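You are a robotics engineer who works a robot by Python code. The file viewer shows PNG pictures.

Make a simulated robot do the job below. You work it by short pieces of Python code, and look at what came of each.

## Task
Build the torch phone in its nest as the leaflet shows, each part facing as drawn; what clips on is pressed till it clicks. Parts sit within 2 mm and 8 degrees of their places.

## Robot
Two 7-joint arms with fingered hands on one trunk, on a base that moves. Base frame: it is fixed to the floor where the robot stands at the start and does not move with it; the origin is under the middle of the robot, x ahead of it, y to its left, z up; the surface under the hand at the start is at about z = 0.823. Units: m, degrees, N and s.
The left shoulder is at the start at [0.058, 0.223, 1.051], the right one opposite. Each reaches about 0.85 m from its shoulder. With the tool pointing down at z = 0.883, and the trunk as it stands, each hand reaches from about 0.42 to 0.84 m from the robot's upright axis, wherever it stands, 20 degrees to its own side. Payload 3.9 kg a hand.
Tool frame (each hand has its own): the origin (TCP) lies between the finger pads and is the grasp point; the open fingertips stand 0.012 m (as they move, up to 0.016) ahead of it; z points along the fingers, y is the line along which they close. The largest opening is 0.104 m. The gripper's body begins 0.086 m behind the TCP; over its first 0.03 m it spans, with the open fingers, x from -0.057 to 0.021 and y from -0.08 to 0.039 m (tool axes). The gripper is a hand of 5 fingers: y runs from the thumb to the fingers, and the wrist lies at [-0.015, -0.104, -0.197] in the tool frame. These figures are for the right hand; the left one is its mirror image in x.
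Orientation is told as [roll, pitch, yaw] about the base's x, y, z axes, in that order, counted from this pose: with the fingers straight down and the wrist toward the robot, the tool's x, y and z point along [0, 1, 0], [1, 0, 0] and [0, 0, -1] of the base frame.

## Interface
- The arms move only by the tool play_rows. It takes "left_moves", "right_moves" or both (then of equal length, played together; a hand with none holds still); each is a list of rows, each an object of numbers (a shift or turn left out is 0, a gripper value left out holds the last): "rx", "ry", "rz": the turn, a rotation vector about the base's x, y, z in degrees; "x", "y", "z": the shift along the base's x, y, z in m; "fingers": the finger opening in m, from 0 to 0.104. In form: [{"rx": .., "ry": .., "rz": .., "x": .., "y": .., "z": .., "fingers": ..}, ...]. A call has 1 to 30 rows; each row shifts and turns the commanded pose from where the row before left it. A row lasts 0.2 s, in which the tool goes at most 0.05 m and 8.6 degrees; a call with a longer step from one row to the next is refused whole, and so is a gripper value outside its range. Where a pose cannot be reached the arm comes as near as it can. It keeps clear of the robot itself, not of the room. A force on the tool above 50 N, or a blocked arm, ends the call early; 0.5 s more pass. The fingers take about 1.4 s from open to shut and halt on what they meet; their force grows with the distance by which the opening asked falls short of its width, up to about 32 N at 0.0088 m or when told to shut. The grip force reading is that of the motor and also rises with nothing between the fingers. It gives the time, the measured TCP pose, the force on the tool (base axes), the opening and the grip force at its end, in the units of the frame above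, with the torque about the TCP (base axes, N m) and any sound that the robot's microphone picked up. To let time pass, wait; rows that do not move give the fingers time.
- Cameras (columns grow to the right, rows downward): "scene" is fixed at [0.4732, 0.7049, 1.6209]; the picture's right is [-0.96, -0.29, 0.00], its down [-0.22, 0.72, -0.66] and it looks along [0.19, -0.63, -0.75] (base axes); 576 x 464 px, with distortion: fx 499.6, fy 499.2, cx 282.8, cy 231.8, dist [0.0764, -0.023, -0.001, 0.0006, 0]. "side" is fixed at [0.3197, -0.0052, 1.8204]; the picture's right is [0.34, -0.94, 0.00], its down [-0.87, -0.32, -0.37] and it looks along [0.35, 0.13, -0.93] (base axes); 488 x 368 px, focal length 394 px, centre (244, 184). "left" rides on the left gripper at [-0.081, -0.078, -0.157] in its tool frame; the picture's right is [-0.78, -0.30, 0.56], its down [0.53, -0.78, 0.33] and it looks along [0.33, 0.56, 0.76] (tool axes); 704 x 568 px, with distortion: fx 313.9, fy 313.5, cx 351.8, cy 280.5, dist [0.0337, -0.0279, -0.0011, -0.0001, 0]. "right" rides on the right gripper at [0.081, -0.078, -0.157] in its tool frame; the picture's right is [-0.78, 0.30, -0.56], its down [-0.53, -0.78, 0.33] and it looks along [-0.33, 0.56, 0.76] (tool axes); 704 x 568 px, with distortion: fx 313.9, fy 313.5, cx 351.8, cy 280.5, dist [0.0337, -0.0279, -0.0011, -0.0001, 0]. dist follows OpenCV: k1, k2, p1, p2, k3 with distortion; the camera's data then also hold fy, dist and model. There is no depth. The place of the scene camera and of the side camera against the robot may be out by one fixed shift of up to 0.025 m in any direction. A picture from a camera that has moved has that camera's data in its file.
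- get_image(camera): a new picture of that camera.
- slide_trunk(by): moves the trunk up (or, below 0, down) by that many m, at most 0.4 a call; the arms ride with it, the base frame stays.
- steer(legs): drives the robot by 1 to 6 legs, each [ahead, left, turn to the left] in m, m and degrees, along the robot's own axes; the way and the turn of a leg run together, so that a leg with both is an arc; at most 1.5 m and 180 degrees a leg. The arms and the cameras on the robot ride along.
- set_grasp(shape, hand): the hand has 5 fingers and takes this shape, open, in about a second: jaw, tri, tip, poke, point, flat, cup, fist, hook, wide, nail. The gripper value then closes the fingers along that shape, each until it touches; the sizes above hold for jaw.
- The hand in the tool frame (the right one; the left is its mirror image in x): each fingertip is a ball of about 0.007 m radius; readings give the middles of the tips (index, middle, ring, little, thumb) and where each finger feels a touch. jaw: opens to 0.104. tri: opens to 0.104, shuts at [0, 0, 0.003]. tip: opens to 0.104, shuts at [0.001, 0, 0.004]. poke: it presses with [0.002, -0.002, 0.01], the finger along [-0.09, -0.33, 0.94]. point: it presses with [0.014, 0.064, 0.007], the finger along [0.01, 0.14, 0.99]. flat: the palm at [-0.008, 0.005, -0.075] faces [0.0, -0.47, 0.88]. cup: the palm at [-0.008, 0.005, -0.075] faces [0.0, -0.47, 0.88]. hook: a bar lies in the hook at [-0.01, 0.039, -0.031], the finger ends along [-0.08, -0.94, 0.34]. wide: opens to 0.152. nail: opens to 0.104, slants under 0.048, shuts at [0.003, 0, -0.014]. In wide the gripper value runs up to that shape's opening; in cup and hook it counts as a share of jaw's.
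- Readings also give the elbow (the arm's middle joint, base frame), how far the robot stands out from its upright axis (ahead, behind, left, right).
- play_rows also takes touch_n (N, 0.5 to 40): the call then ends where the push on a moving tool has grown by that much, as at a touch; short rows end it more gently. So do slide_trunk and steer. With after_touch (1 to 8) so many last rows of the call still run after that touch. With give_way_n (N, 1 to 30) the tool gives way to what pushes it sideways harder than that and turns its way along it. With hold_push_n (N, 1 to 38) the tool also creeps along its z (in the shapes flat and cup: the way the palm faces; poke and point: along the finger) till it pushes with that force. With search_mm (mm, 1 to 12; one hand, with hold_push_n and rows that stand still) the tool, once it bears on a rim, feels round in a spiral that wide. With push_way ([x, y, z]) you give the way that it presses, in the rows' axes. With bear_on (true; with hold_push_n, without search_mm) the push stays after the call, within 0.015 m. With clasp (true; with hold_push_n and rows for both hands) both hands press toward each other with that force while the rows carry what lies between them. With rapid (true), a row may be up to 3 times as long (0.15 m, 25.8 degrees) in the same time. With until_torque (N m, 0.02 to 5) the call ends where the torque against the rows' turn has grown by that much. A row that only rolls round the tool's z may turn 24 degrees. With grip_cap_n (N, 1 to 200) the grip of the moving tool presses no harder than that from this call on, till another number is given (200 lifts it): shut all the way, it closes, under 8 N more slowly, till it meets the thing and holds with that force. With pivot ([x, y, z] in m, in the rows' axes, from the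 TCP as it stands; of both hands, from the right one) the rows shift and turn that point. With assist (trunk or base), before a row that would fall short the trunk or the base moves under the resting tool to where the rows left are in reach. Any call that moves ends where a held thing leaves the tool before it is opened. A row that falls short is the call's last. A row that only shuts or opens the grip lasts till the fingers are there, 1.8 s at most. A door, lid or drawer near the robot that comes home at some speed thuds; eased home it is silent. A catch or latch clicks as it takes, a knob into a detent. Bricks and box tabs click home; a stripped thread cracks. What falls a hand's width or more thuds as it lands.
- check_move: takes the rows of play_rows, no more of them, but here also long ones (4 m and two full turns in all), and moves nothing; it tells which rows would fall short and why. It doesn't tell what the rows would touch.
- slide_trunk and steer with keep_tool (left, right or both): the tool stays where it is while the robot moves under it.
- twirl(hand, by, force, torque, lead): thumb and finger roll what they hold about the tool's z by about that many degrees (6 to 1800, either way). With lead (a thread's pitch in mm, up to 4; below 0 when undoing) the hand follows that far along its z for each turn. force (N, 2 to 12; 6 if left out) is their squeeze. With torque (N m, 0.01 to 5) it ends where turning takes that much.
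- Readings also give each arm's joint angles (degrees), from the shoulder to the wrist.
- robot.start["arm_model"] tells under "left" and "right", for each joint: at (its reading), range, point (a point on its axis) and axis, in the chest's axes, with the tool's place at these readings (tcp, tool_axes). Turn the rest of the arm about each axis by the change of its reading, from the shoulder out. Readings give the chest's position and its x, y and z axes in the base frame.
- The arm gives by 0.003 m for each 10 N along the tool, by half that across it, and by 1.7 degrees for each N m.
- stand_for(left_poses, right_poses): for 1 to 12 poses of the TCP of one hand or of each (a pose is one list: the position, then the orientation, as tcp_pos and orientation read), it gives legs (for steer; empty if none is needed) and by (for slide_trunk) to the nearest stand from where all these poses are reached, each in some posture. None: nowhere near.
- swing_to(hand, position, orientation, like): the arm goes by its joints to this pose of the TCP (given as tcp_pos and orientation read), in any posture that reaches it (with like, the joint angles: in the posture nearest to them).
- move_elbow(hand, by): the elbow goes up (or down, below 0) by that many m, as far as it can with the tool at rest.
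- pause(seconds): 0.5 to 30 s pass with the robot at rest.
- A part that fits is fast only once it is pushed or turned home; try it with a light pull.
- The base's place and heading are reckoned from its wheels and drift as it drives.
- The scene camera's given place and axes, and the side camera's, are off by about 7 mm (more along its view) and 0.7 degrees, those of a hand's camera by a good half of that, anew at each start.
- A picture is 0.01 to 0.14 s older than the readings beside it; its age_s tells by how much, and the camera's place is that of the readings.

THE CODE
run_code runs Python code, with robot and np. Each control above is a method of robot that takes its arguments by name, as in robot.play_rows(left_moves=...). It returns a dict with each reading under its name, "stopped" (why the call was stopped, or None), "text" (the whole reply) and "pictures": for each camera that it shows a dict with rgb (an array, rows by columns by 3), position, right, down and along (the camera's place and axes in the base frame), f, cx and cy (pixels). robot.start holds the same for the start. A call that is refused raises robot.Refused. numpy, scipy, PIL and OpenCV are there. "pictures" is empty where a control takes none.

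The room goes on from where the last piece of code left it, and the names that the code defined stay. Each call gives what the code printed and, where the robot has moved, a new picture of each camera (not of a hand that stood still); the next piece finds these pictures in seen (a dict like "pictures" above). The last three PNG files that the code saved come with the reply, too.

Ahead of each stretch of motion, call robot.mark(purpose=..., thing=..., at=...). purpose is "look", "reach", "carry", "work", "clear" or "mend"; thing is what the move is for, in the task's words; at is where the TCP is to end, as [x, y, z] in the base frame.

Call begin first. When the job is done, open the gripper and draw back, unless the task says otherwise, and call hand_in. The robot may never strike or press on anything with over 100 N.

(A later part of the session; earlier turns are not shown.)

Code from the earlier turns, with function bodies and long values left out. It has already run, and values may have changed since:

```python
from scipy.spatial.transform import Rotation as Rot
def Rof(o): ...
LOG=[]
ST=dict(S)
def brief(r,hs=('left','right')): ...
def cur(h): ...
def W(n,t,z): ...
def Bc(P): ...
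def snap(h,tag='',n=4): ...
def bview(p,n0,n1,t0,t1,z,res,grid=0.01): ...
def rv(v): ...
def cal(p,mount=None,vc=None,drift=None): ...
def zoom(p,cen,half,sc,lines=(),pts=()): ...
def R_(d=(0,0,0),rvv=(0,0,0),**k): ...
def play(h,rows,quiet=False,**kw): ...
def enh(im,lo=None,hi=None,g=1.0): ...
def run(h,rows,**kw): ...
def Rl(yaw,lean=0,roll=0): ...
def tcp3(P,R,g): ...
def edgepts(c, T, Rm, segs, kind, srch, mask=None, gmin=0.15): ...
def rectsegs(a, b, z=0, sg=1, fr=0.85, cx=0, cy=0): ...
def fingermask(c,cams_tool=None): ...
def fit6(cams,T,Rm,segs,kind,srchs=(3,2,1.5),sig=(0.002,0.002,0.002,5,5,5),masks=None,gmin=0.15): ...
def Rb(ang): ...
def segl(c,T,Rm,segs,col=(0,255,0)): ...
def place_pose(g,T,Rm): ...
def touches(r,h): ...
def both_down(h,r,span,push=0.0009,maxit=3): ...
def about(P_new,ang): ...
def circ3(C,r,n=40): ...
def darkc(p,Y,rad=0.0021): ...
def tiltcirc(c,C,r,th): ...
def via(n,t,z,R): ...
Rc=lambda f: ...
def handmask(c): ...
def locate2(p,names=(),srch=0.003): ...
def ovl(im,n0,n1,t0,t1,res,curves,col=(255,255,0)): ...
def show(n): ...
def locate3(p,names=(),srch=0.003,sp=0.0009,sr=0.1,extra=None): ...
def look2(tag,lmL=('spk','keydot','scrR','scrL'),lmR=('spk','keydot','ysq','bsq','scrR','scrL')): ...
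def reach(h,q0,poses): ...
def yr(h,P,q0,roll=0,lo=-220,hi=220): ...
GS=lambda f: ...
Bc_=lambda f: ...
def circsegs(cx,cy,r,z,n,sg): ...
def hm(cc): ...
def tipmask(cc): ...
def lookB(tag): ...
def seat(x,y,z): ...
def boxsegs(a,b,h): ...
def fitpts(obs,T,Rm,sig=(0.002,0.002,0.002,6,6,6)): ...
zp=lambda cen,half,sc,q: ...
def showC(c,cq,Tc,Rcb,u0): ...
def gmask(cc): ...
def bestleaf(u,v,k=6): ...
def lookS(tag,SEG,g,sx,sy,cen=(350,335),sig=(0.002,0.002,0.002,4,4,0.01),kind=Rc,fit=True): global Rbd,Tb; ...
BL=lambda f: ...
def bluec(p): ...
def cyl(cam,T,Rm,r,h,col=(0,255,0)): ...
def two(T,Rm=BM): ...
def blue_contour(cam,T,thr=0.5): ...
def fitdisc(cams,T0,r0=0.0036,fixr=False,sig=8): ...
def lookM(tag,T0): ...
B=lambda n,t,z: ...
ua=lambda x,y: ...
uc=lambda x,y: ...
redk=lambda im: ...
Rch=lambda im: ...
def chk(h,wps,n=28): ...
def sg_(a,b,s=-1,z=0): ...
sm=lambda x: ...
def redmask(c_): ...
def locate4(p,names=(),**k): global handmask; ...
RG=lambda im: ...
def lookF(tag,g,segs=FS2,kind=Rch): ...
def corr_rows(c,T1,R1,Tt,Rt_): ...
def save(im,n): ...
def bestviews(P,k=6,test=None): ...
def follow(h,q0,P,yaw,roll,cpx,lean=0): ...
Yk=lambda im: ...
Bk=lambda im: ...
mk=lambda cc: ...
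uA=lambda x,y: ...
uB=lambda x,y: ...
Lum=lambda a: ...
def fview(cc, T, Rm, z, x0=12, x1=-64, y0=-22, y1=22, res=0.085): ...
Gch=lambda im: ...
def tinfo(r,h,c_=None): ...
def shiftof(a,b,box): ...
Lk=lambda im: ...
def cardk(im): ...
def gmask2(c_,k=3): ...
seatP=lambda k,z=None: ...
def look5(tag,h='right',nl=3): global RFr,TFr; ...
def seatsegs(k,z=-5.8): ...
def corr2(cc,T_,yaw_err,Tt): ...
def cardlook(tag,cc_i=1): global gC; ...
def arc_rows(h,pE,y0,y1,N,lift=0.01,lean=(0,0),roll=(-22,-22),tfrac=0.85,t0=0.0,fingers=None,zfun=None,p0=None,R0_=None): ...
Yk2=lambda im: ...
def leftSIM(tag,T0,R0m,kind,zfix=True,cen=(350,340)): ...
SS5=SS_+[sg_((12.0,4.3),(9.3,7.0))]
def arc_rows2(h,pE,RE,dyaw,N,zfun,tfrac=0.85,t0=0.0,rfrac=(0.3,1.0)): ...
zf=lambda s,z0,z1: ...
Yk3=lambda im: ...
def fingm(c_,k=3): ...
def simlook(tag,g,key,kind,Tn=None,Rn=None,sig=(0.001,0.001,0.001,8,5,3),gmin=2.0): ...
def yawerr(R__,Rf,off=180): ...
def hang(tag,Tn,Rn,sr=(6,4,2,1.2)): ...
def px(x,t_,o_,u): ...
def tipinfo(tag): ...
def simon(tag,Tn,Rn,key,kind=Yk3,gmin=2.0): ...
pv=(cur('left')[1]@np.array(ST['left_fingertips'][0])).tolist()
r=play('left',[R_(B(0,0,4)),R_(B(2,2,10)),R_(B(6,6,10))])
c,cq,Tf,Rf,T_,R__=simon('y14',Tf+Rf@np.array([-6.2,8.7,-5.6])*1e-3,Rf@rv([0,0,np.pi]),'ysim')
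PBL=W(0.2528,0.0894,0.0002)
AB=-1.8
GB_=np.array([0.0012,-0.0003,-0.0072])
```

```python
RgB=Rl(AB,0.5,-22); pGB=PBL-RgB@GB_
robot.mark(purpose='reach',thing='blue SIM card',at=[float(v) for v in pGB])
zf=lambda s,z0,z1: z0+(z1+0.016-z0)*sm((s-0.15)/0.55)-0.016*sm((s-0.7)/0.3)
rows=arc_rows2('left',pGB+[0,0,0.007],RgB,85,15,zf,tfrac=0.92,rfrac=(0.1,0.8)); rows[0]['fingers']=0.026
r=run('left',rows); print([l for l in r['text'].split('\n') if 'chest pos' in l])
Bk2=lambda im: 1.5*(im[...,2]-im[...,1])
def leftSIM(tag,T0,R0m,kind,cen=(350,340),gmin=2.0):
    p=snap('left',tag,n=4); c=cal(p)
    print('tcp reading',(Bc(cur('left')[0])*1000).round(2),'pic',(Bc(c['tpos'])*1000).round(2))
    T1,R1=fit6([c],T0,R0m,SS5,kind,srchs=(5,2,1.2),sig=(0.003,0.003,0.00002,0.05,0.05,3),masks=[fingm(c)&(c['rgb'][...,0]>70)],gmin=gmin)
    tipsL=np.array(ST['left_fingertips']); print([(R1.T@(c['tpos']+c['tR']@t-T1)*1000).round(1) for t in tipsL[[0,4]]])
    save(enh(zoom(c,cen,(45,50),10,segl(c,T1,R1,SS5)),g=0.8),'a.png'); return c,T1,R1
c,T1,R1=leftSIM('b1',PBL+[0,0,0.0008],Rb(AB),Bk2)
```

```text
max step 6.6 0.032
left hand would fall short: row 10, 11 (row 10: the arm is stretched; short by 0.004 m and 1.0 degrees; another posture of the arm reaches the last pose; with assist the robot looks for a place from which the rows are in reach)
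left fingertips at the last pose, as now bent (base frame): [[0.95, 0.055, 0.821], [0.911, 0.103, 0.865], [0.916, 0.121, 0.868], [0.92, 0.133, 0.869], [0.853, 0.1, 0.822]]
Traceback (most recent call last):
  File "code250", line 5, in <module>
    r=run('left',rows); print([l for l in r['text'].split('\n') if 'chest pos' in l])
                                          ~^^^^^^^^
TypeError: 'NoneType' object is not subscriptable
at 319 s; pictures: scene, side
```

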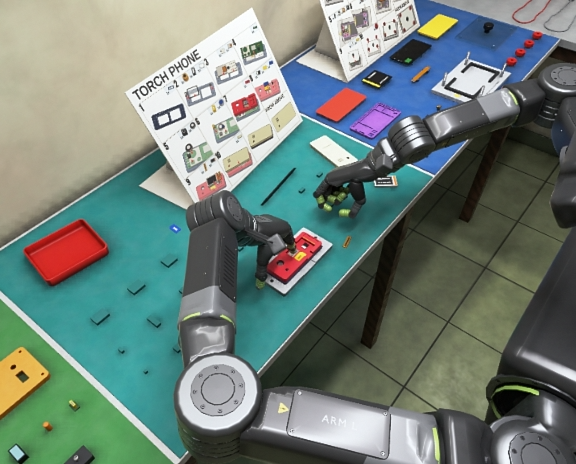

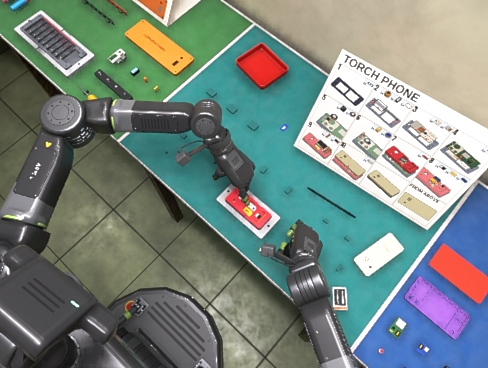

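```python
def arc_rows3(h,pE,RE,dyaw,N,zfun,tr=(0,1),yr_=(0,1),rfrac=(0.3,1.0)):
    p0,R0_=cur(h); w=np.ones(N); w[[0,-1]]=0.45; w[[1,-2]]=0.8; u=np.r_[0,np.cumsum(w)]/w.sum()
    Rz_=lambda a: rv([0,0,np.radians(a)]); lin=lambda s,a: np.clip((s-a[0])/(a[1]-a[0]),0,1); mix=lambda x: 0.5*x+0.5*sm(x)
    resid=Rot.from_matrix((Rz_(dyaw)@R0_).T@RE).as_rotvec(); Ps=[];Rs=[]
    for s in u:
        P=p0+(pE-p0)*mix(lin(s,tr)); P[2]=zfun(s,p0[2],pE[2]); Ps.append(P); Rs.append(Rz_(dyaw*lin(s,yr_))@R0_@rv(resid*sm(lin(s,rfrac))))
    rows=[R_(Ps[i+1]-Ps[i],np.degrees(Rot.from_matrix(Rs[i+1]@Rs[i].T).as_rotvec())) for i in range(N)]
    print('max step',round(max(np.linalg.norm([x['rx'],x['ry'],x['rz']]) for x in rows),1),round(max(np.linalg.norm([x['x'],x['y'],x['z']]) for x in rows),3))
    return rows
zf=lambda s,z0,z1: z0+(z1+0.016-z0)*sm((s-0.2)/0.55)-0.016*sm((s-0.75)/0.25)
rows=arc_rows3('left',pGB+[0,0,0.007],RgB,85,17,zf,tr=(0.05,0.97),yr_=(0,0.76),rfrac=(0.1,0.8)); rows[0]['fingers']=0.026
r=run('left',rows); print([l for l in r['text'].split('\n') if 'chest pos' in l])
Bk2=lambda im: 1.5*(im[...,2]-im[...,1])
def leftSIM(tag,T0,R0m,kind,cen=(350,340),gmin=2.0):
    p=snap('left',tag,n=4); c=cal(p)
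    print('tcp reading',(Bc(cur('left')[0])*1000).round(2),'pic',(Bc(c['tpos'])*1000).round(2))
    T1,R1=fit6([c],T0,R0m,SS5,kind,srchs=(5,2,1.2),sig=(0.003,0.003,0.00002,0.05,0.05,3),masks=[fingm(c)&(c['rgb'][...,0]>70)],gmin=gmin)
    tipsL=np.array(ST['left_fingertips']); print([(R1.T@(c['tpos']+c['tR']@t-T1)*1000).round(1) for t in tipsL[[0,4]]])
    save(enh(zoom(c,cen,(45,50),10,segl(c,T1,R1,SS5)),g=0.8),'a.png'); return c,T1,R1
c,T1,R1=leftSIM('b1',PBL+[0,0,0.0008],Rb(AB),Bk2)
```

```text
max step 7.4 0.024
t=323.3 stopped=None
 left p=[0.9035, 0.0787, 0.8247] o=[-21.8, -0.4, -24.4] F=[0.2, -0.7, 0.4] T=[0.02, -0.01, 0.02] gap=0.026 gf=0.1 q=[97.8, 6.4, -103.6, 23.5, 114.3, -41.6, 15.1]
 left joints allow a turn about the tool's z of: [10.0, -20.0]
 bench [251.1  87.5   1.7] tips [[-1.3, 21.2, -13.9], [-2.1, -20.0, -15.2]]
['chest position: [0.166, 0.2855, 1.057]']
tcp reading [251.15  87.47   1.7 ] pic [251.87  87.75   2.22]
 fit [253.1   89.99   1.  ] rot(n,t,z) [ 0.  -0.  -1.8] pts [[9, 13, 2, 22, 3]] med 0.04 sd [0.13 0.06 0.04 0.1  0.1  0.61]
[array([19.9,  1.7, 14.8]), array([-21.3,   1.4,  16. ])]
at 323 s; pictures: scene, left, side, a.png
```

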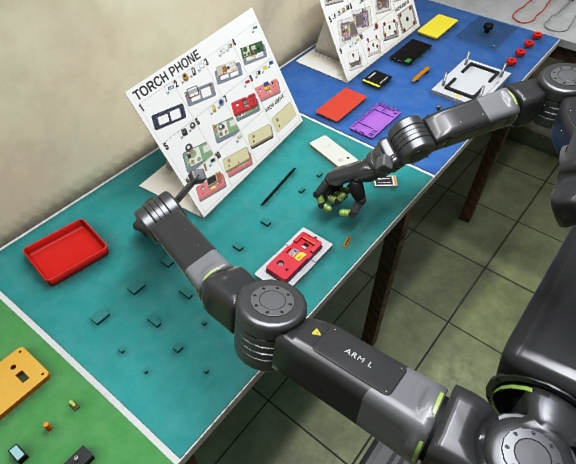

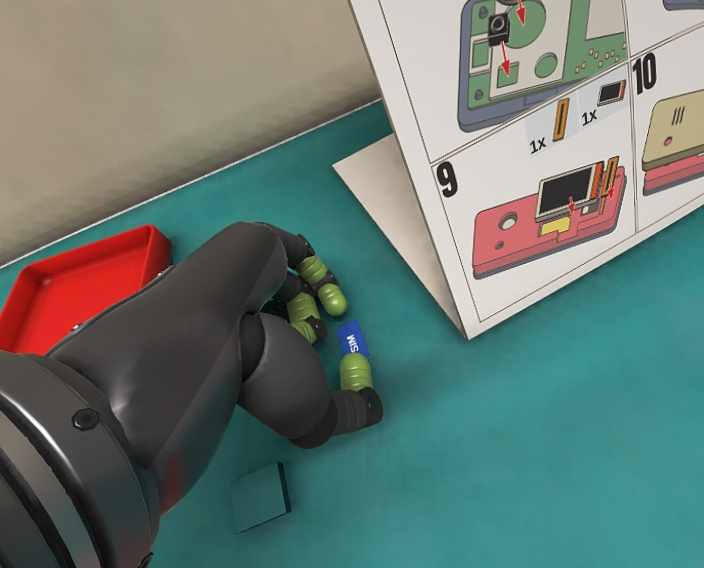

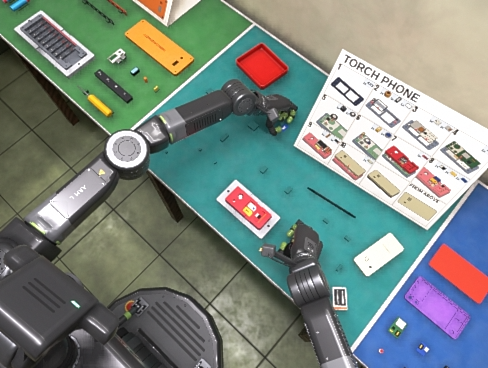

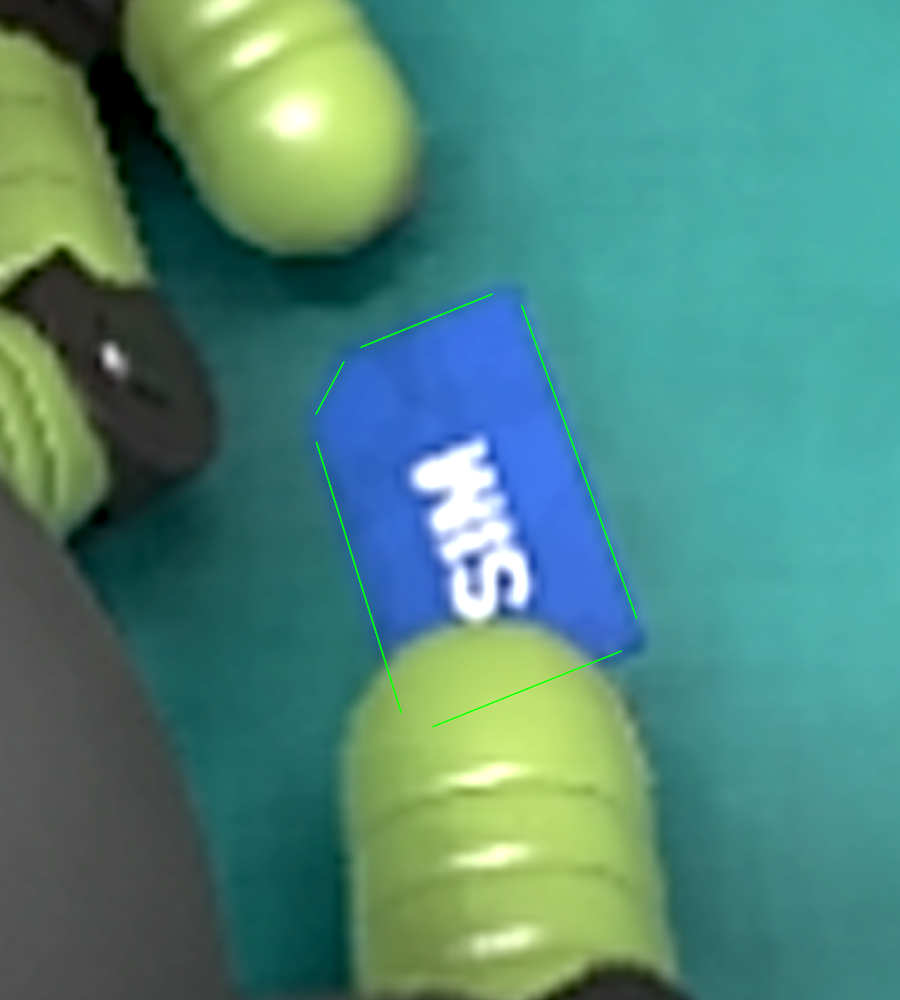

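```python
import inspect
print(ST.keys())
print(brief(ST) if False else '')
```

```text
dict_keys(['stopped', 'text', 'time_s', 'left_tcp_pos', 'left_orientation', 'left_force', 'left_torque', 'left_finger_gap', 'left_gripper_force', 'left_shape', 'left_fingertips', 'left_joint angles', 'left_elbow', 'right_tcp_pos', 'right_orientation', 'right_force', 'right_torque', 'right_finger_gap', 'right_gripper_force', 'right_shape', 'right_fingertips', 'right_joint angles', 'right_elbow', 'trunk travel left (down, up)', 'robot x, y, heading', 'stands out', 'chest position', 'chest axes', 'pictures', 'arm_model', "right joints allow a turn about the tool's z of", "left joints allow a turn about the tool's z of", 'left_touch', 'stopped in row 12 (left hand)', 'stopped in row 16 (left hand)', 'stopped in row 10 (left hand)', 'left_mean force', 'right_mean force', 'stopped in row 11 (left hand)', 'stopped in row 3 (left hand)', 'stopped in row 9 (left hand)', 'stopped in row 7 (left hand)', 'stopped in row 8 (left hand)', 'stopped in row 1 (left hand)', 'stopped in row 5 (left hand)', 'right_touch', 'stopped in row 6 (right hand)', 'stopped in row 6 (left hand)', 'heard', 'stopped in row 11 (right hand)'])
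at 323 s; pictures: none, as the robot has not moved
```

```python
import dis
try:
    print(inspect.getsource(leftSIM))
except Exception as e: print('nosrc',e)
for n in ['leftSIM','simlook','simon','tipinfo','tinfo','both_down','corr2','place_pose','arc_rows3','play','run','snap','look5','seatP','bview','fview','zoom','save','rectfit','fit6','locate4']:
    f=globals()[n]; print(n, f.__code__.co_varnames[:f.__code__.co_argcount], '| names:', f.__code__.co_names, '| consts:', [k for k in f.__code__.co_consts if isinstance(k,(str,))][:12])
print(T1,R1,Bc(T1))
pl=robot.get_image(camera='left'); ps=robot.get_image(camera='scene'); pd=robot.get_image(camera='side')
print(pl.keys())
```

```text
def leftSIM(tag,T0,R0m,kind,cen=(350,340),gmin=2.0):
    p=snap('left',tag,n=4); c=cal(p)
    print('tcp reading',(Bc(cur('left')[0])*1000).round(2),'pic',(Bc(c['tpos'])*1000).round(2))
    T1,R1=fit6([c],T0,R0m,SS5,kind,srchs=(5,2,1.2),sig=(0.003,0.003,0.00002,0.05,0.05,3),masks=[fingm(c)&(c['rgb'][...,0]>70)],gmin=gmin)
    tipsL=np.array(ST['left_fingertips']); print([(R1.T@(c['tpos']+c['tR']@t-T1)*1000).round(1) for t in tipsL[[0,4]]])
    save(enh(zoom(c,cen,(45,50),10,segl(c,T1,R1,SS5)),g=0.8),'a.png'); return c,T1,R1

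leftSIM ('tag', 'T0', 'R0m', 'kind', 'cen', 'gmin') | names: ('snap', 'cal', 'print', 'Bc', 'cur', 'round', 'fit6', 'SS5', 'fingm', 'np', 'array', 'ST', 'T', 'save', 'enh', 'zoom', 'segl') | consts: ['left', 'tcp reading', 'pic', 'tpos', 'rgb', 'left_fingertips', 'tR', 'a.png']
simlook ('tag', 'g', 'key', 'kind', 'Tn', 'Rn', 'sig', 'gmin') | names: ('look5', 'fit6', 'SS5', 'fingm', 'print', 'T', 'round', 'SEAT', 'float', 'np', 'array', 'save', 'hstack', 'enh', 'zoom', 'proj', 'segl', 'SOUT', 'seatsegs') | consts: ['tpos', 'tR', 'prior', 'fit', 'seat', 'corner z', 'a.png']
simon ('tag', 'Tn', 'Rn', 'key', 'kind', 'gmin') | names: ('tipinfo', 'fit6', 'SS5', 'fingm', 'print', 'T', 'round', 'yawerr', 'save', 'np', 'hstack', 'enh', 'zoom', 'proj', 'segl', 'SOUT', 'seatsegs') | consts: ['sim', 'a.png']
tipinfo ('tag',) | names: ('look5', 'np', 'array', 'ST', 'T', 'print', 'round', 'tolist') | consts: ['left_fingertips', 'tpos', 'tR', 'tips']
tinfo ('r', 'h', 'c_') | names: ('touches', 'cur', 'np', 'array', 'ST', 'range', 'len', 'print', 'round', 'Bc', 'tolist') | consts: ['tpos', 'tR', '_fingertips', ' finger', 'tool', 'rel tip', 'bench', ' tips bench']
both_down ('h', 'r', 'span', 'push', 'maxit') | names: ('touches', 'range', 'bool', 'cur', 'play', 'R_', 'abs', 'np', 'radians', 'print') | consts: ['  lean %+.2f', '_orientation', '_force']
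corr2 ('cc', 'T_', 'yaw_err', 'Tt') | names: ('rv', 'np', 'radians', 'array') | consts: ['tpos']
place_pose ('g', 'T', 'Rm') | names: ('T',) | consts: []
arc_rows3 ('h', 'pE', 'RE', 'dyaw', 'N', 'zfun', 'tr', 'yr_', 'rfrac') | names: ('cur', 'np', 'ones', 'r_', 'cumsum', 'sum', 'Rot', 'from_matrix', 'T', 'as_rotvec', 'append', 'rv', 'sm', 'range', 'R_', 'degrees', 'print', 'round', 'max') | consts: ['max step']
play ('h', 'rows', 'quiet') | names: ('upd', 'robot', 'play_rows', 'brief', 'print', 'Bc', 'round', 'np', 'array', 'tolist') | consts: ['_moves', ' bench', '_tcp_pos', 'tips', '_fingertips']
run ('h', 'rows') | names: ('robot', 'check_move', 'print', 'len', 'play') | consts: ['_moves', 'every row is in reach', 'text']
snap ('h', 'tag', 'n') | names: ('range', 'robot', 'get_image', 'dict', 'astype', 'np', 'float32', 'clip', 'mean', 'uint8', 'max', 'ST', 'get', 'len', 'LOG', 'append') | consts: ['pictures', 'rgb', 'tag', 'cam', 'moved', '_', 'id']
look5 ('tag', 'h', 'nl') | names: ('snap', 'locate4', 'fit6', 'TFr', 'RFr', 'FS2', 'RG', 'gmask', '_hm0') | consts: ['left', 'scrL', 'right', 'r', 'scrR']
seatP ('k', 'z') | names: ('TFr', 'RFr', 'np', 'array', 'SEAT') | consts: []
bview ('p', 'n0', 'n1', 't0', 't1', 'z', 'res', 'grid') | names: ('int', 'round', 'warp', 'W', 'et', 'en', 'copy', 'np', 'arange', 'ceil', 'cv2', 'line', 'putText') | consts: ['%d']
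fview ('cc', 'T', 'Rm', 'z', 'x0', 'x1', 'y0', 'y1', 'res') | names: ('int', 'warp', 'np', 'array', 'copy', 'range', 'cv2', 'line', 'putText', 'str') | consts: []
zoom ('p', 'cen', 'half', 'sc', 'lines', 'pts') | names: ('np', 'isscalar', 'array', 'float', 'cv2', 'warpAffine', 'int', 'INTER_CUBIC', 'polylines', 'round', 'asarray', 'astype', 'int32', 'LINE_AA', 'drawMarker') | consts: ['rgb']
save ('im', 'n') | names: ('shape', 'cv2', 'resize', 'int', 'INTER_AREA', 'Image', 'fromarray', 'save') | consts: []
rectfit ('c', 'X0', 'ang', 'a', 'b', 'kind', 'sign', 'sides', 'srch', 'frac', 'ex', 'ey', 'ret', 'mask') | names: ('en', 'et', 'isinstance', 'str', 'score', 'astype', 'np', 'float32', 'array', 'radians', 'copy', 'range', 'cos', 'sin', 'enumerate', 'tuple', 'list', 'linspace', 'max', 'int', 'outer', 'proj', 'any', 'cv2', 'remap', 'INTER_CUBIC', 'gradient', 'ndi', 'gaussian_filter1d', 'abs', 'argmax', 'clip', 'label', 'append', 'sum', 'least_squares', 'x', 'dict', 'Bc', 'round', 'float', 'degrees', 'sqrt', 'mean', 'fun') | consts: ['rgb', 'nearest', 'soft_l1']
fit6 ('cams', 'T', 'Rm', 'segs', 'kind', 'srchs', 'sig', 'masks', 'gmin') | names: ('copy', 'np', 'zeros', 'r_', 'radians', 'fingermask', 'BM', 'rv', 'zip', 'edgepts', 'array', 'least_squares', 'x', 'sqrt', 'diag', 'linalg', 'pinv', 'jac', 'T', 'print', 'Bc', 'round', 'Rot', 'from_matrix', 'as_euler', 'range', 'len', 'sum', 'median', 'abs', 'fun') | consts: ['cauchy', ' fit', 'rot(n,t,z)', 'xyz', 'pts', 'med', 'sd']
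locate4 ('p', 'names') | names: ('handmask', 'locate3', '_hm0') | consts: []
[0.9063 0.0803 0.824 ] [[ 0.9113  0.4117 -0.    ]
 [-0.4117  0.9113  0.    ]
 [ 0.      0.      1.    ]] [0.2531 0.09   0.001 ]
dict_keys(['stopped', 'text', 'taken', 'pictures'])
at 323 s; pictures: none, as the robot has not moved
```

```python
c,T1,R1=leftSIM('bsim_chk',T1,R1,Bk2)
save(c['rgb'],'b.png')
print(ST['left_joint angles'],ST['left_finger_gap'],ST['left_orientation'])
```

```text
tcp reading [251.15  87.47   1.7 ] pic [251.87  87.75   2.22]
 fit [253.1  90.    1. ] rot(n,t,z) [ 0.  -0.  -1.7] pts [[9, 13, 2, 22, 3]] med 0.04 sd [0.13 0.06 0.04 0.1  0.1  0.62]
[array([19.9,  1.6, 14.8]), array([-21.3,   1.5,  16. ])]
[97.8, 6.4, -103.6, 23.5, 114.3, -41.6, 15.1] 0.026 [-21.8, -0.4, -24.4]
at 323 s; pictures: a.png, b.png
```

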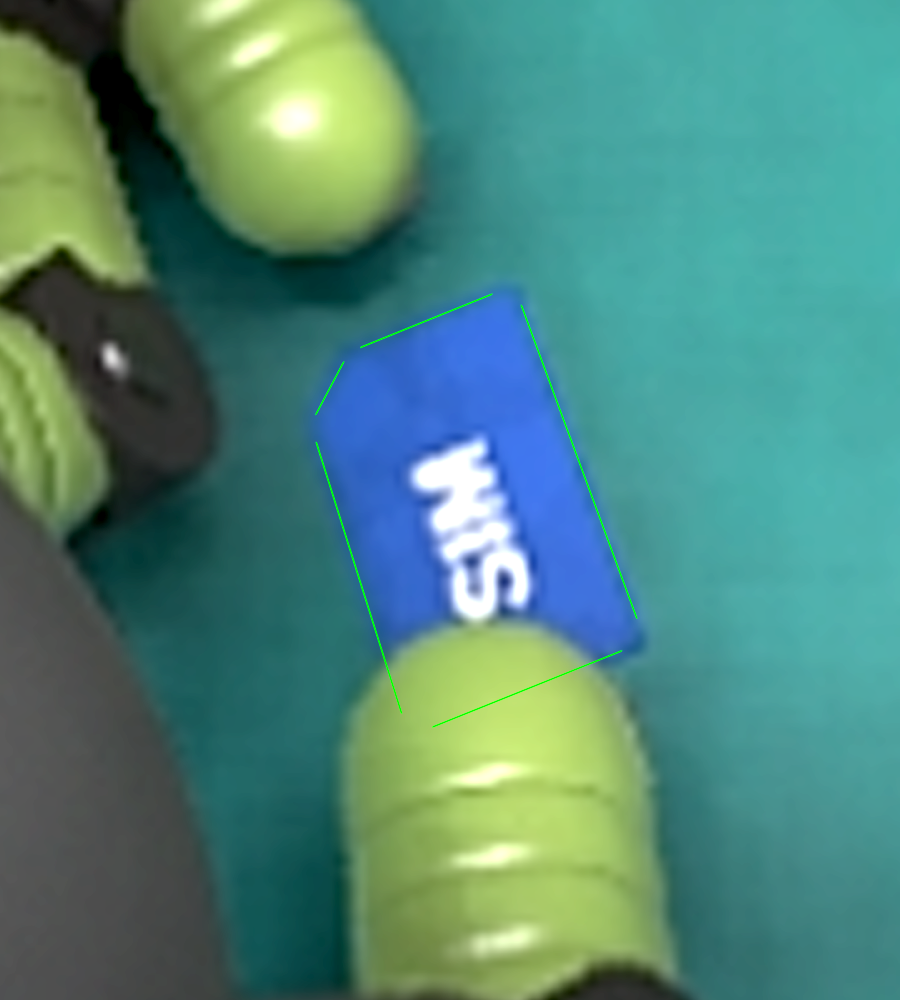

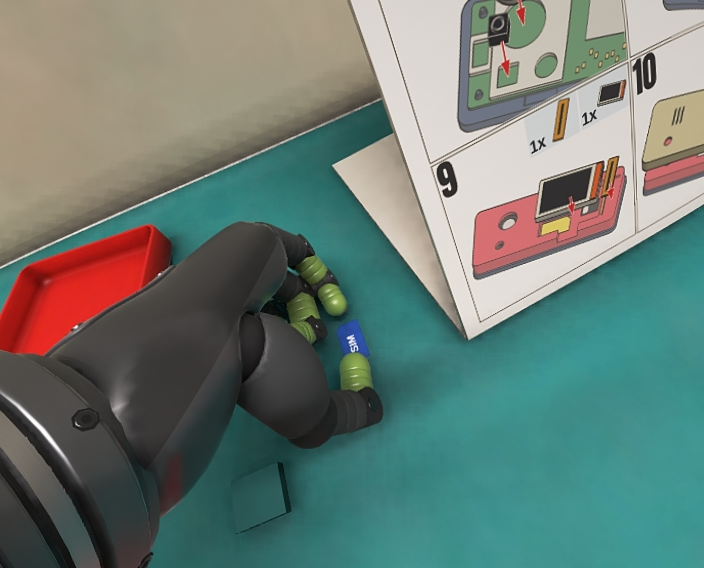

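```python
cp=lambda cc,s=-1: cc['tpos']+cc['tR']@np.array([s*1.2,-1.1,-7.2])*1e-3
print('corner mid in SIM', (R1.T@(cp(c)-T1)*1000).round(1), (R1.T@(cp(c,1)-T1)*1000).round(1))
robot.mark(purpose='reach',thing='blue SIM card',at=[float(x) for x in W(0.253,0.085,-0.006)])
d=R1@np.array([1.3,-2.7,0])*1e-3
r=play('left',[R_(d*0.5+[0,0,-0.002]),R_(d*0.5+[0,0,-0.002]),R_([0,0,-0.001])],touch_n=3)
c,T1,R1=leftSIM('bsim_2',T1,R1,Bk2); print('corner mid in SIM', (R1.T@(cp(c)-T1)*1000).round(1))
```

```text
corner mid in SIM [-2.3 -0.7  8.3] [-2.3  1.5  7.5]
t=324.4 stopped=None
 left p=[0.9036, 0.0746, 0.82] o=[-21.8, -0.4, -24.4] F=[0.4, -0.5, -0.1] T=[-0.02, 0.01, 0.02] gap=0.026 gf=0.1 q=[96.8, 4.4, -102.5, 19.7, 115.0, -42.2, 12.7]
 left joints allow a turn about the tool's z of: [0.0, -20.0]
 bench [252.8  83.7  -3. ] tips [[-1.3, 21.2, -13.9], [-2.1, -20.0, -15.2]]
tcp reading [252.81  83.72  -3.  ] pic [253.97  84.38  -3.11]
 fit [253.    89.11   1.  ] rot(n,t,z) [ 0.  -0.  -1.7] pts [[9, 16, 0, 22, 4]] med 0.03 sd [0.13 0.06 0.04 0.1  0.1  0.59]
[array([22.2, -0.8,  9.4]), array([-19. ,  -0.9,  10.6])]
corner mid in SIM [-0.  -3.1  3. ]
at 324 s; pictures: scene, left, side, a.png
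```

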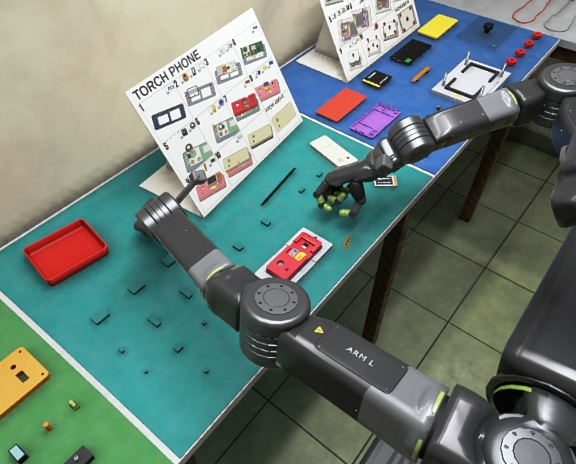

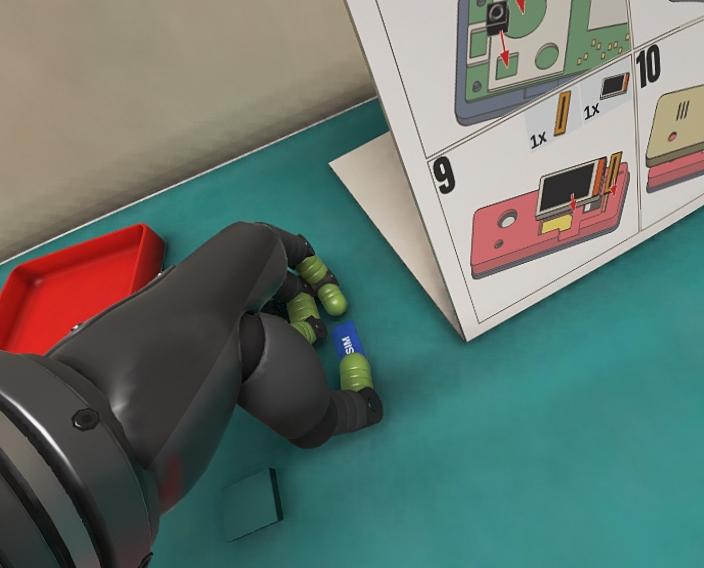

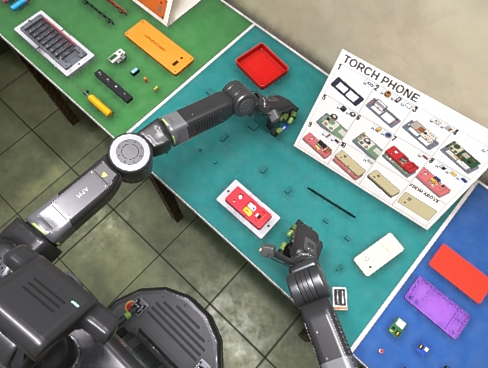

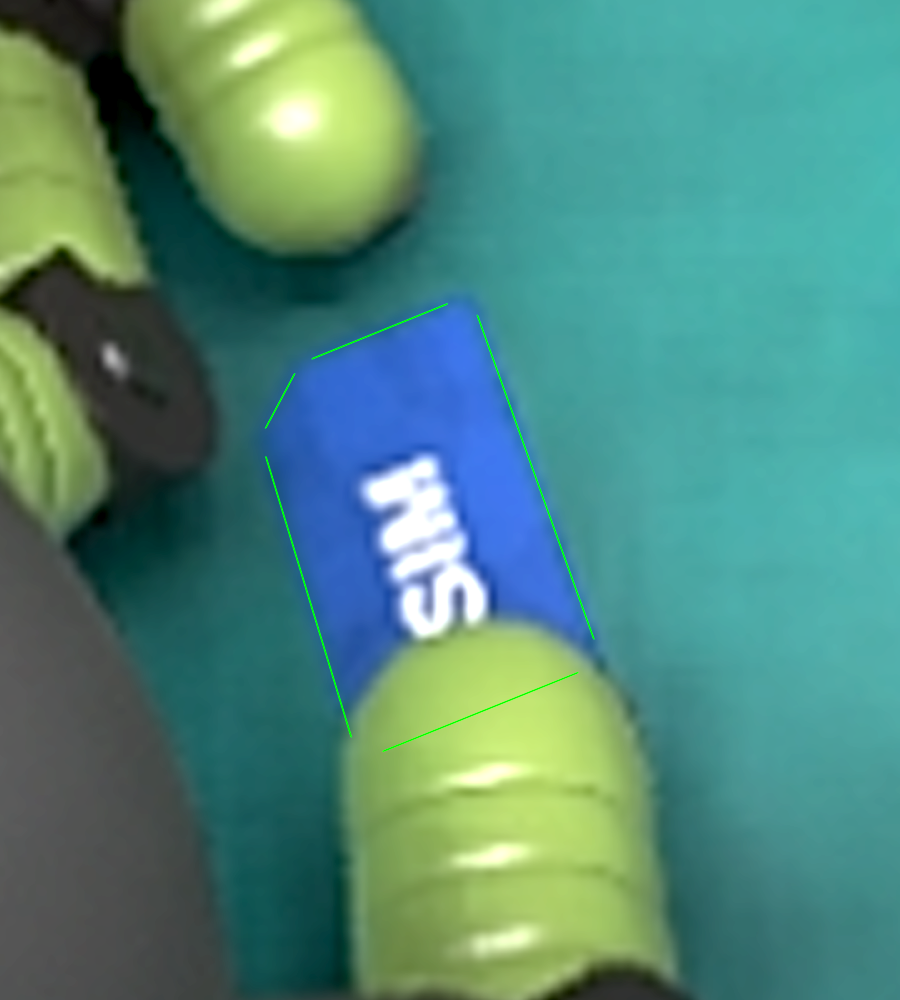

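```python
r=play('left',[R_([0,0,-0.0007]) for _ in range(8)],touch_n=3); tinfo(r,'left')
c,T1,R1=leftSIM('bsim_3',T1,R1,Bk2); print('corner mid in SIM', (R1.T@(cp(c,1)-T1)*1000).round(1))
tc=touches(r,'left')
for i in (0,4):
    if tc[i]: print(i,(R1.T@(c['tpos']+c['tR']@np.array(tc[i])-T1)*1000).round(1))
```

```text
t=326.7 stopped=stopped in row 8 (left hand): the force on the tool changed by as much as was asked; the commanded pose now lies on the row's line, as far along as the tool got
 left p=[0.906, 0.0745, 0.8167] o=[-21.8, -0.3, -24.4] F=[0.6, -0.3, 3.5] T=[0.05, 0.05, -0.01] gap=0.0267 gf=0.1 q=[96.3, 3.7, -101.8, 18.0, 115.1, -42.5, 11.6]
 left_touch: [-, -, -, -, [0.0018, -0.0226, -0.0078]] | left joints allow a turn about the tool's z of: [0.0, -20.0] | stopped in row 8 (left hand): the force on the tool changed by as much as was asked; the commanded pose now lies on the row's line, as far along as the tool got
 bench [255.1  84.5  -6.3] tips [[-1.5, 19.8, -13.5], [-1.5, -21.1, -14.7]]
 finger 4 tool [  1.8 -22.6  -7.8] rel tip [ 3.3 -1.5  6.9] bench [232.6  89.9   0.2]
 tips bench [[274.9, 87.5, 6.9], [234.0, 89.3, 7.8]]
tcp reading [255.06  84.54  -6.3 ] pic [254.94  84.44  -5.52]
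 fit [253.5   88.89   1.  ] rot(n,t,z) [ 0.  -0.  -1.7] pts [[9, 17, 0, 23, 4]] med 0.04 sd [0.13 0.06 0.04 0.1  0.1  0.58]
[array([21.3, -0.8,  6.7]), array([-19.6,  -0.3,   7.6])]
corner mid in SIM [ 0.4 -0.6 -0.3]
4 [-21.1   0.2  -0.1]
at 327 s; pictures: scene, side, a.png
```

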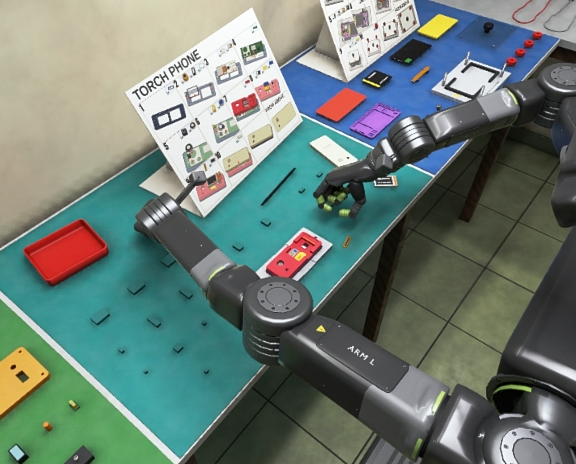

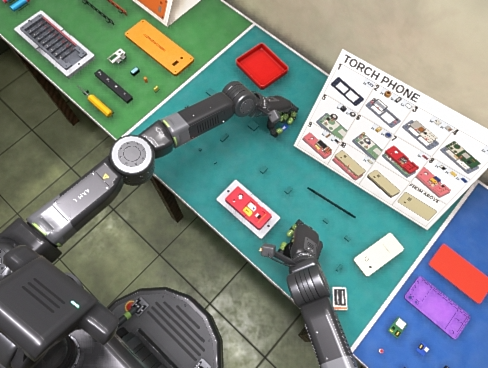

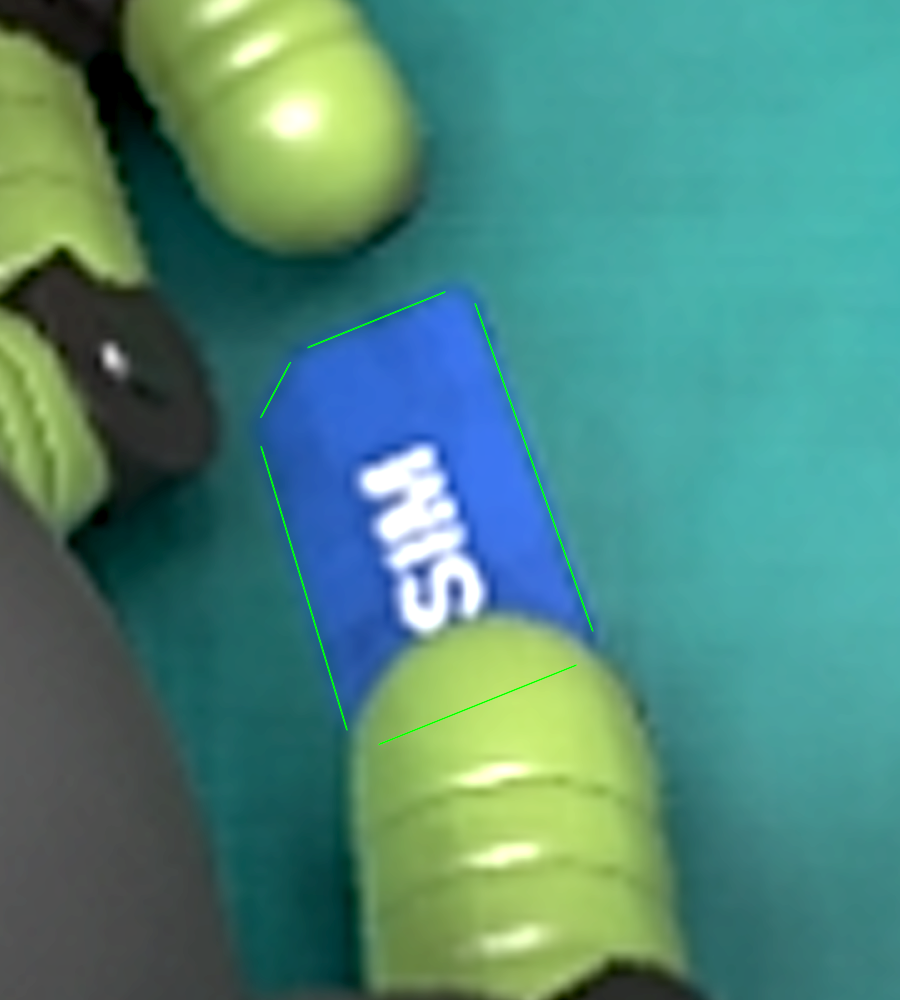

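```python
Rc_=cur('left')[1]
# lean about tool x: which sign lowers the index (+y) side?
for sg in (1,-1):
    print(sg,(rv(np.radians(sg*0.8)*Rc_[:,0])@Rc_[:,1])[2])
sg=1 if (rv(np.radians(0.8)*Rc_[:,0])@Rc_[:,1])[2]<Rc_[2,1] else -1
hx=np.cross(Rc_[:,1],[0,0,1.]); hx/=np.linalg.norm(hx); hx*=np.sign(hx@Rc_[:,0])
r=play('left',[R_([0,0,-0.0004],sg*0.8*hx),R_()]); tinfo(r,'left')
```

```text
1 -0.007728055403586117
-1 0.018198962304901825
t=327.3 stopped=None
 left p=[0.9055, 0.0741, 0.8169] o=[-21.6, 0.5, -24.6] F=[0.5, -0.4, 2.1] T=[0.01, 0.05, 0.01] gap=0.0271 gf=0.2 q=[95.8, 1.1, -100.4, 12.5, 116.3, -44.9, 8.2]
 left_touch: [-, -, -, -, [0.0024, -0.0238, -0.0069]] | left joints allow a turn about the tool's z of: [0.0, -10.0]
 bench [254.8  84.   -6.1] tips [[-1.5, 19.8, -13.5], [-2.2, -21.5, -14.4]]
 finger 4 tool [  2.4 -23.8  -6.9] rel tip [ 4.6 -2.3  7.5] bench [231.2  89.6  -0.4]
 tips bench [[274.8, 86.8, 6.8], [233.5, 88.0, 8.3]]
at 327 s; pictures: scene, side
```

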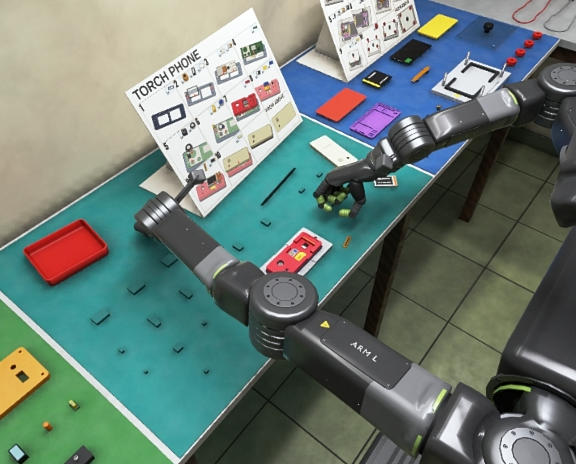

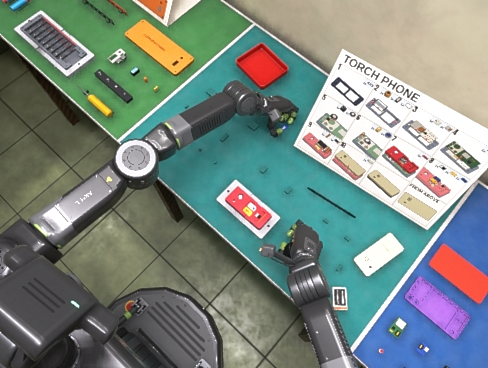

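```python
for p in LOG[-70:]:
    if p['cam']=='left' and p.get('tcp_pos') is not None:
        P=np.array(p['tcp_pos']); Rm=Rof(p['orientation']); tp=np.array(p['fingertips'])
        if Bc(P)[2]<0.0:
            print(p['id'],p['tag'],(Bc(P)*1000).round(1),p['orientation'],p['finger_gap'],p['force'],[(Bc(P+Rm@t)*1000).round(1).tolist() for t in tp[[0,4]]],(tp[[0,4]]*1000).round(1).tolist())
```

```text
210 y2 [109.8 354.6  -0.3] [-21.7, -0.1, 109.0] 0.0277 [0.9, 0.9, -0.3] [[93.9, 368.0, 13.5], [121.7, 335.6, 14.3]] [[-2.2, 20.6, -13.9], [-1.9, -22.1, -15.0]]
211 y3 [109.  354.   -0.1] [-21.7, -0.1, 109.0] 0.0187 [0.1, 0.2, 0.1] [[96.9, 364.3, 13.0], [119.8, 337.7, 14.5]] [[-2.7, 15.8, -13.0], [-2.9, -19.3, -14.6]]
234 bsim_2 [252.8  83.7  -3. ] [-21.8, -0.4, -24.4] 0.026 [0.4, -0.5, -0.1] [[274.0, 87.0, 10.5], [232.8, 88.1, 11.8]] [[-1.3, 21.2, -13.9], [-2.1, -20.0, -15.2]]
235 bsim_3 [255.1  84.5  -6.3] [-21.8, -0.3, -24.4] 0.0267 [0.6, -0.3, 3.5] [[274.9, 87.5, 6.9], [234.0, 89.3, 7.8]] [[-1.5, 19.8, -13.5], [-1.5, -21.1, -14.7]]
at 327 s; pictures: none, as the robot has not moved
```

```python
for p in LOG:
    if p.get('cam') in('left','right') and p.get('tcp_pos') is not None and p.get('shape')=='nail':
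        P=np.array(p['tcp_pos']); Rm=Rof(p['orientation']); tp=np.array(p['fingertips'])
        if Bc(P)[2]<0.001:
            print(p['id'],p['cam'],p['tag'],(Bc(P)*1000).round(1),p['orientation'],p['finger_gap'],p['force'],[round(float(Bc(P+Rm@t)[2]*1000),1) for t in tp[[0,4]]],(tp[[0,4]]*1000).round(1).tolist())
print([ (p['id'],p['tag']) for p in LOG[205:] if p['cam']=='left'])
```

```text
11 left ear2 [-56.2 331.3  -7.9] [0.1, -0.1, 1.6] 0.0184 [-1.2, 1.0, 2.6] [6.6, 7.6] [[-2.9, 16.1, -14.5], [-2.2, -16.7, -15.5]]
12 left ear3 [-56.9 333.   -6.7] [0.3, 0.0, 1.8] 0.0034 [0.9, 0.6, 0.4] [6.6, 8.5] [[-3.5, 7.2, -13.3], [-2.8, -11.7, -15.2]]
17 left ear6 [-16.  160.8  -5.7] [0.1, -0.2, -31.4] 0.0039 [0.7, -1.0, 3.8] [8.0, 9.3] [[-3.6, 6.4, -13.7], [-2.2, -11.7, -15.0]]
23 left win2 [-29.6 152.6  -6.3] [-0.1, 0.0, -124.8] 0.031 [0.8, 0.8, 4.4] [8.3, 8.4] [[-2.8, 22.1, -14.6], [-1.2, -25.0, -14.7]]
24 left win3 [-29.6 153.9   0.2] [-0.2, 0.1, -124.9] 0.017 [0.3, 0.1, -0.5] [13.3, 15.0] [[-3.3, 13.1, -13.1], [-2.9, -17.2, -14.8]]
27 left win4 [-29.6 153.9   0.2] [-0.2, 0.1, -124.9] 0.017 [0.3, 0.1, -0.5] [13.3, 15.0] [[-3.3, 13.1, -13.1], [-2.9, -17.2, -14.8]]
28 left win5 [-36.3 154.9  -1.3] [-21.7, -0.1, -126.1] 0.0407 [-0.2, -0.1, 0.0] [12.1, 13.5] [[-0.3, 26.8, -14.2], [-1.4, -28.0, -15.4]]
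29 left win6 [-29.8 154.2  -7.2] [-1.9, -1.2, -126.5] 0.0314 [0.6, 0.3, 4.5] [6.7, 6.9] [[-2.3, 22.0, -13.4], [-2.3, -26.7, -14.6]]
30 left win7 [-30.8 153.1  -0.8] [-2.0, -1.3, -126.6] 0.0309 [-0.3, 0.9, -1.1] [13.2, 12.5] [[-2.3, 22.0, -13.4], [-1.8, -25.1, -13.8]]
34 left win10 [-24.7 103.2  -0.8] [-1.6, -1.0, -6.8] 0.0455 [-0.1, -0.1, -0.4] [14.2, 14.1] [[-0.9, 30.1, -14.5], [-1.0, -30.0, -15.4]]
35 left win11 [-26.1 102.7  -6.9] [-2.3, 0.2, -7.3] 0.0393 [0.2, -0.8, 2.2] [7.2, 6.5] [[-1.5, 25.3, -14.1], [-1.6, -28.6, -13.2]]
36 left win12 [ -9.1 135.7  -6.1] [-2.3, -0.2, -113.2] 0.0407 [-0.4, 0.3, 1.9] [8.3, 8.9] [[-1.2, 26.9, -14.3], [-1.1, -28.1, -15.1]]
42 left win16 [-7.8 90.6 -5.4] [-17.5, -0.8, -22.9] 0.0343 [-0.1, 0.2, 0.8] [8.7, 10.1] [[-1.8, 23.3, -13.9], [-2.0, -25.5, -16.0]]
52 left mic4 [ 48.  350.3  -1.3] [0.1, -1.1, -72.3] 0.0128 [0.0, 0.3, 0.2] [12.5, 12.8] [[-2.9, 13.2, -13.6], [-1.7, -13.8, -14.4]]
53 left mic5 [ 48.  349.8  -3.6] [0.1, -1.1, -72.3] 0.0037 [0.2, -1.1, 0.9] [10.3, 12.0] [[-4.0, 6.6, -13.8], [-1.7, -11.8, -15.8]]
54 left mic6 [ 48.  349.8  -3.6] [0.1, -1.1, -72.3] 0.0037 [0.2, -1.1, 0.9] [10.3, 12.0] [[-4.0, 6.6, -13.8], [-1.7, -11.8, -15.8]]
57 left mic8 [ 22.9 232.   -0.2] [0.1, -1.0, -134.6] 0.011 [0.5, 0.0, 0.0] [13.8, 14.4] [[-3.7, 12.6, -13.8], [-1.6, -12.1, -14.8]]
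58 left mic9 [ 25.4 232.4  -5.2] [0.1, -1.0, -134.6] 0.011 [1.1, -0.7, 2.0] [8.8, 9.6] [[-3.7, 12.6, -13.8], [-2.7, -13.4, -15.0]]
59 left mic10 [ 24.6 230.2  -6.2] [0.1, -1.0, -134.6] 0.0031 [0.0, -0.4, -0.4] [7.6, 8.0] [[-4.7, 6.9, -13.7], [-2.6, -11.1, -14.4]]
60 left mic11 [ 24.6 230.7  -6.2] [0.1, -1.0, -134.5] 0.0013 [0.0, -0.5, 1.1] [7.0, 8.0] [[-4.1, 5.5, -13.1], [-2.6, -11.1, -14.4]]
61 left mic12 [-57.  -55.9  -3.6] [-0.1, -0.7, -112.7] 0.0014 [-0.5, -0.7, 0.8] [9.6, 10.7] [[-4.1, 5.5, -13.1], [-2.6, -11.1, -14.4]]
70 left disp2 [104.1  -8.3  -2.7] [-21.9, -1.4, -15.0] 0.0316 [0.5, -0.3, 1.4] [10.9, 11.5] [[-2.4, 21.8, -13.1], [-1.7, -25.9, -15.3]]
91 right brd3 [  83.3 -156.    -6.8] [21.6, 0.5, -22.1] 0.0399 [-1.0, -0.1, 2.1] [6.7, 7.8] [[2.1, 26.1, -13.9], [1.7, -28.2, -14.8]]
92 right brd4 [  83.5 -156.2   -1.3] [21.6, 0.5, -22.1] 0.0371 [0.6, -0.9, 0.8] [11.3, 13.3] [[2.0, 26.0, -13.0], [1.7, -28.2, -14.8]]
93 right brd5 [  81.8 -132.7   -5.3] [21.6, 0.5, -22.1] 0.044 [-0.4, 0.0, 0.4] [7.3, 8.7] [[1.0, 29.4, -13.4], [1.1, -30.8, -14.3]]
94 right brd6 [  81.1 -153.4   -5.7] [21.6, 0.4, -22.5] 0.0398 [0.9, 0.3, 2.2] [7.8, 9.3] [[1.8, 26.5, -14.0], [1.9, -27.8, -15.2]]
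123 left spk2 [187.2  50.   -5.8] [-22.0, -0.9, 17.7] 0.0143 [-0.1, 0.0, -0.1] [6.7, 8.9] [[-2.7, 13.7, -12.2], [-2.1, -16.3, -15.3]]
124 left spk3 [184.3  53.5  -4. ] [-22.0, -0.9, 17.7] 0.0143 [-0.3, 0.2, -0.2] [8.5, 10.7] [[-2.7, 13.7, -12.2], [-2.1, -16.3, -15.3]]
150 left mot3 [ 36.5 217.   -0.1] [-22.2, -0.9, -22.6] 0.0053 [0.2, 0.0, 1.5] [14.4, 14.6] [[-4.2, 7.9, -13.8], [-2.0, -12.3, -15.3]]
193 right c1r [  -9.5 -251.4   -0.4] [22.0, -0.5, -9.0] 0.012 [0.3, -0.1, 0.0] [12.9, 13.7] [[2.8, 13.3, -13.1], [1.6, -13.6, -14.7]]
194 right c2r [ -10.4 -256.9   -6.1] [22.0, -0.5, -9.0] 0.0127 [-0.6, -0.7, 0.4] [7.2, 8.0] [[2.8, 13.3, -13.1], [1.6, -13.6, -14.7]]
195 right c3r [ -10.  -256.9   -6.2] [22.0, -0.5, -9.0] 0.0057 [0.2, 0.3, 2.5] [7.2, 8.5] [[4.0, 8.8, -12.8], [3.1, -12.5, -14.7]]
196 right c4r [ -10.4 -255.5   -3.7] [22.0, -0.5, -9.0] 0.0052 [-0.4, 0.3, 0.4] [9.7, 11.0] [[4.0, 8.8, -12.8], [3.1, -12.5, -14.7]]
197 right c5r [ -10.5 -255.6   -3.8] [22.0, -0.5, -9.0] 0.0049 [0.4, -0.1, -1.0] [10.1, 10.1] [[3.8, 7.5, -13.4], [2.7, -12.4, -14.0]]
210 left y2 [109.8 354.6  -0.3] [-21.7, -0.1, 109.0] 0.0277 [0.9, 0.9, -0.3] [13.5, 14.3] [[-2.2, 20.6, -13.9], [-1.9, -22.1, -15.0]]
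211 left y3 [109.  354.   -0.1] [-21.7, -0.1, 109.0] 0.0187 [0.1, 0.2, 0.1] [13.0, 14.5] [[-2.7, 15.8, -13.0], [-2.9, -19.3, -14.6]]
234 left bsim_2 [252.8  83.7  -3. ] [-21.8, -0.4, -24.4] 0.026 [0.4, -0.5, -0.1] [10.5, 11.8] [[-1.3, 21.2, -13.9], [-2.1, -20.0, -15.2]]
235 left bsim_3 [255.1  84.5  -6.3] [-21.8, -0.3, -24.4] 0.0267 [0.6, -0.3, 3.5] [6.9, 7.8] [[-1.5, 19.8, -13.5], [-1.5, -21.1, -14.7]]
[(206, 'c10'), (208, 'y1'), (210, 'y2'), (211, 'y3'), (212, 'y4'), (213, 'y5'), (214, 'y6'), (216, 'y7'), (218, 'y8'), (220, 'y9'), (222, 'y10'), (224, 'y11'), (226, 'y12'), (228, 'y13'), (230, 'y14'), (232, 'b1'), (233, 'bsim_chk'), (234, 'bsim_2'), (235, 'bsim_3')]
at 327 s; pictures: none, as the robot has not moved
```

```python
robot.mark(purpose='reach',thing='blue SIM card',at=[float(x) for x in cur('left')[0]])
r=play('left',[R_(),R_(fingers=0.0),R_(),R_()],grip_cap_n=3.5,hold_push_n=3.8,push_way=[0,0,-1]); tinfo(r,'left')
c,T1,R1=leftSIM('bsim_4',T1,R1,Bk2)
tc=touches(r,'left')
for i in (0,4):
    if tc[i]: print(i,(R1.T@(c['tpos']+c['tR']@np.array(tc[i])-T1)*1000).round(1))
```

```text
t=328.8 stopped=None
 left p=[0.9059, 0.0744, 0.8168] o=[-21.7, 0.4, -24.3] F=[-0.5, 0.9, 3.6] T=[0.01, -0.02, -0.01] gap=0.0193 gf=3.2 q=[95.6, 0.4, -100.1, 11.0, 116.5, -45.2, 7.3]
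 left_touch: [[0.002, 0.0138, -0.0073], -, -, -, [0.0008, -0.0146, -0.0072]] | left joints allow a turn about the tool's z of: [0.0, -10.0]
 bench [255.   84.4  -6.2] tips [[-2.4, 15.9, -13.2], [-3.4, -19.3, -15.4]]
 finger 0 tool [ 2.  13.8 -7.3] rel tip [ 4.4 -2.1  5.9] bench [269.   88.5  -0.3]
 finger 4 tool [  0.8 -14.6  -7.2] rel tip [4.2 4.7 8.2] bench [240.6  88.3   0.3]
 tips bench [[271.1, 86.6, 6.8], [235.9, 87.5, 9.5]]
tcp reading [255.01  84.41  -6.2 ] pic [255.19  84.4   -5.43]
 fit [254.52  88.86   1.  ] rot(n,t,z) [ 0.  -0.   2.3] pts [[9, 16, 0, 22, 4]] med 0.04 sd [0.15 0.06 0.04 0.1  0.1  0.64]
[array([16.6, -3. ,  6.6]), array([-18.5,  -0.6,   9.3])]
0 [14.6 -0.9 -0.5]
4 [-13.8  -0.    0.1]
at 329 s; pictures: scene, left, side, a.png
```

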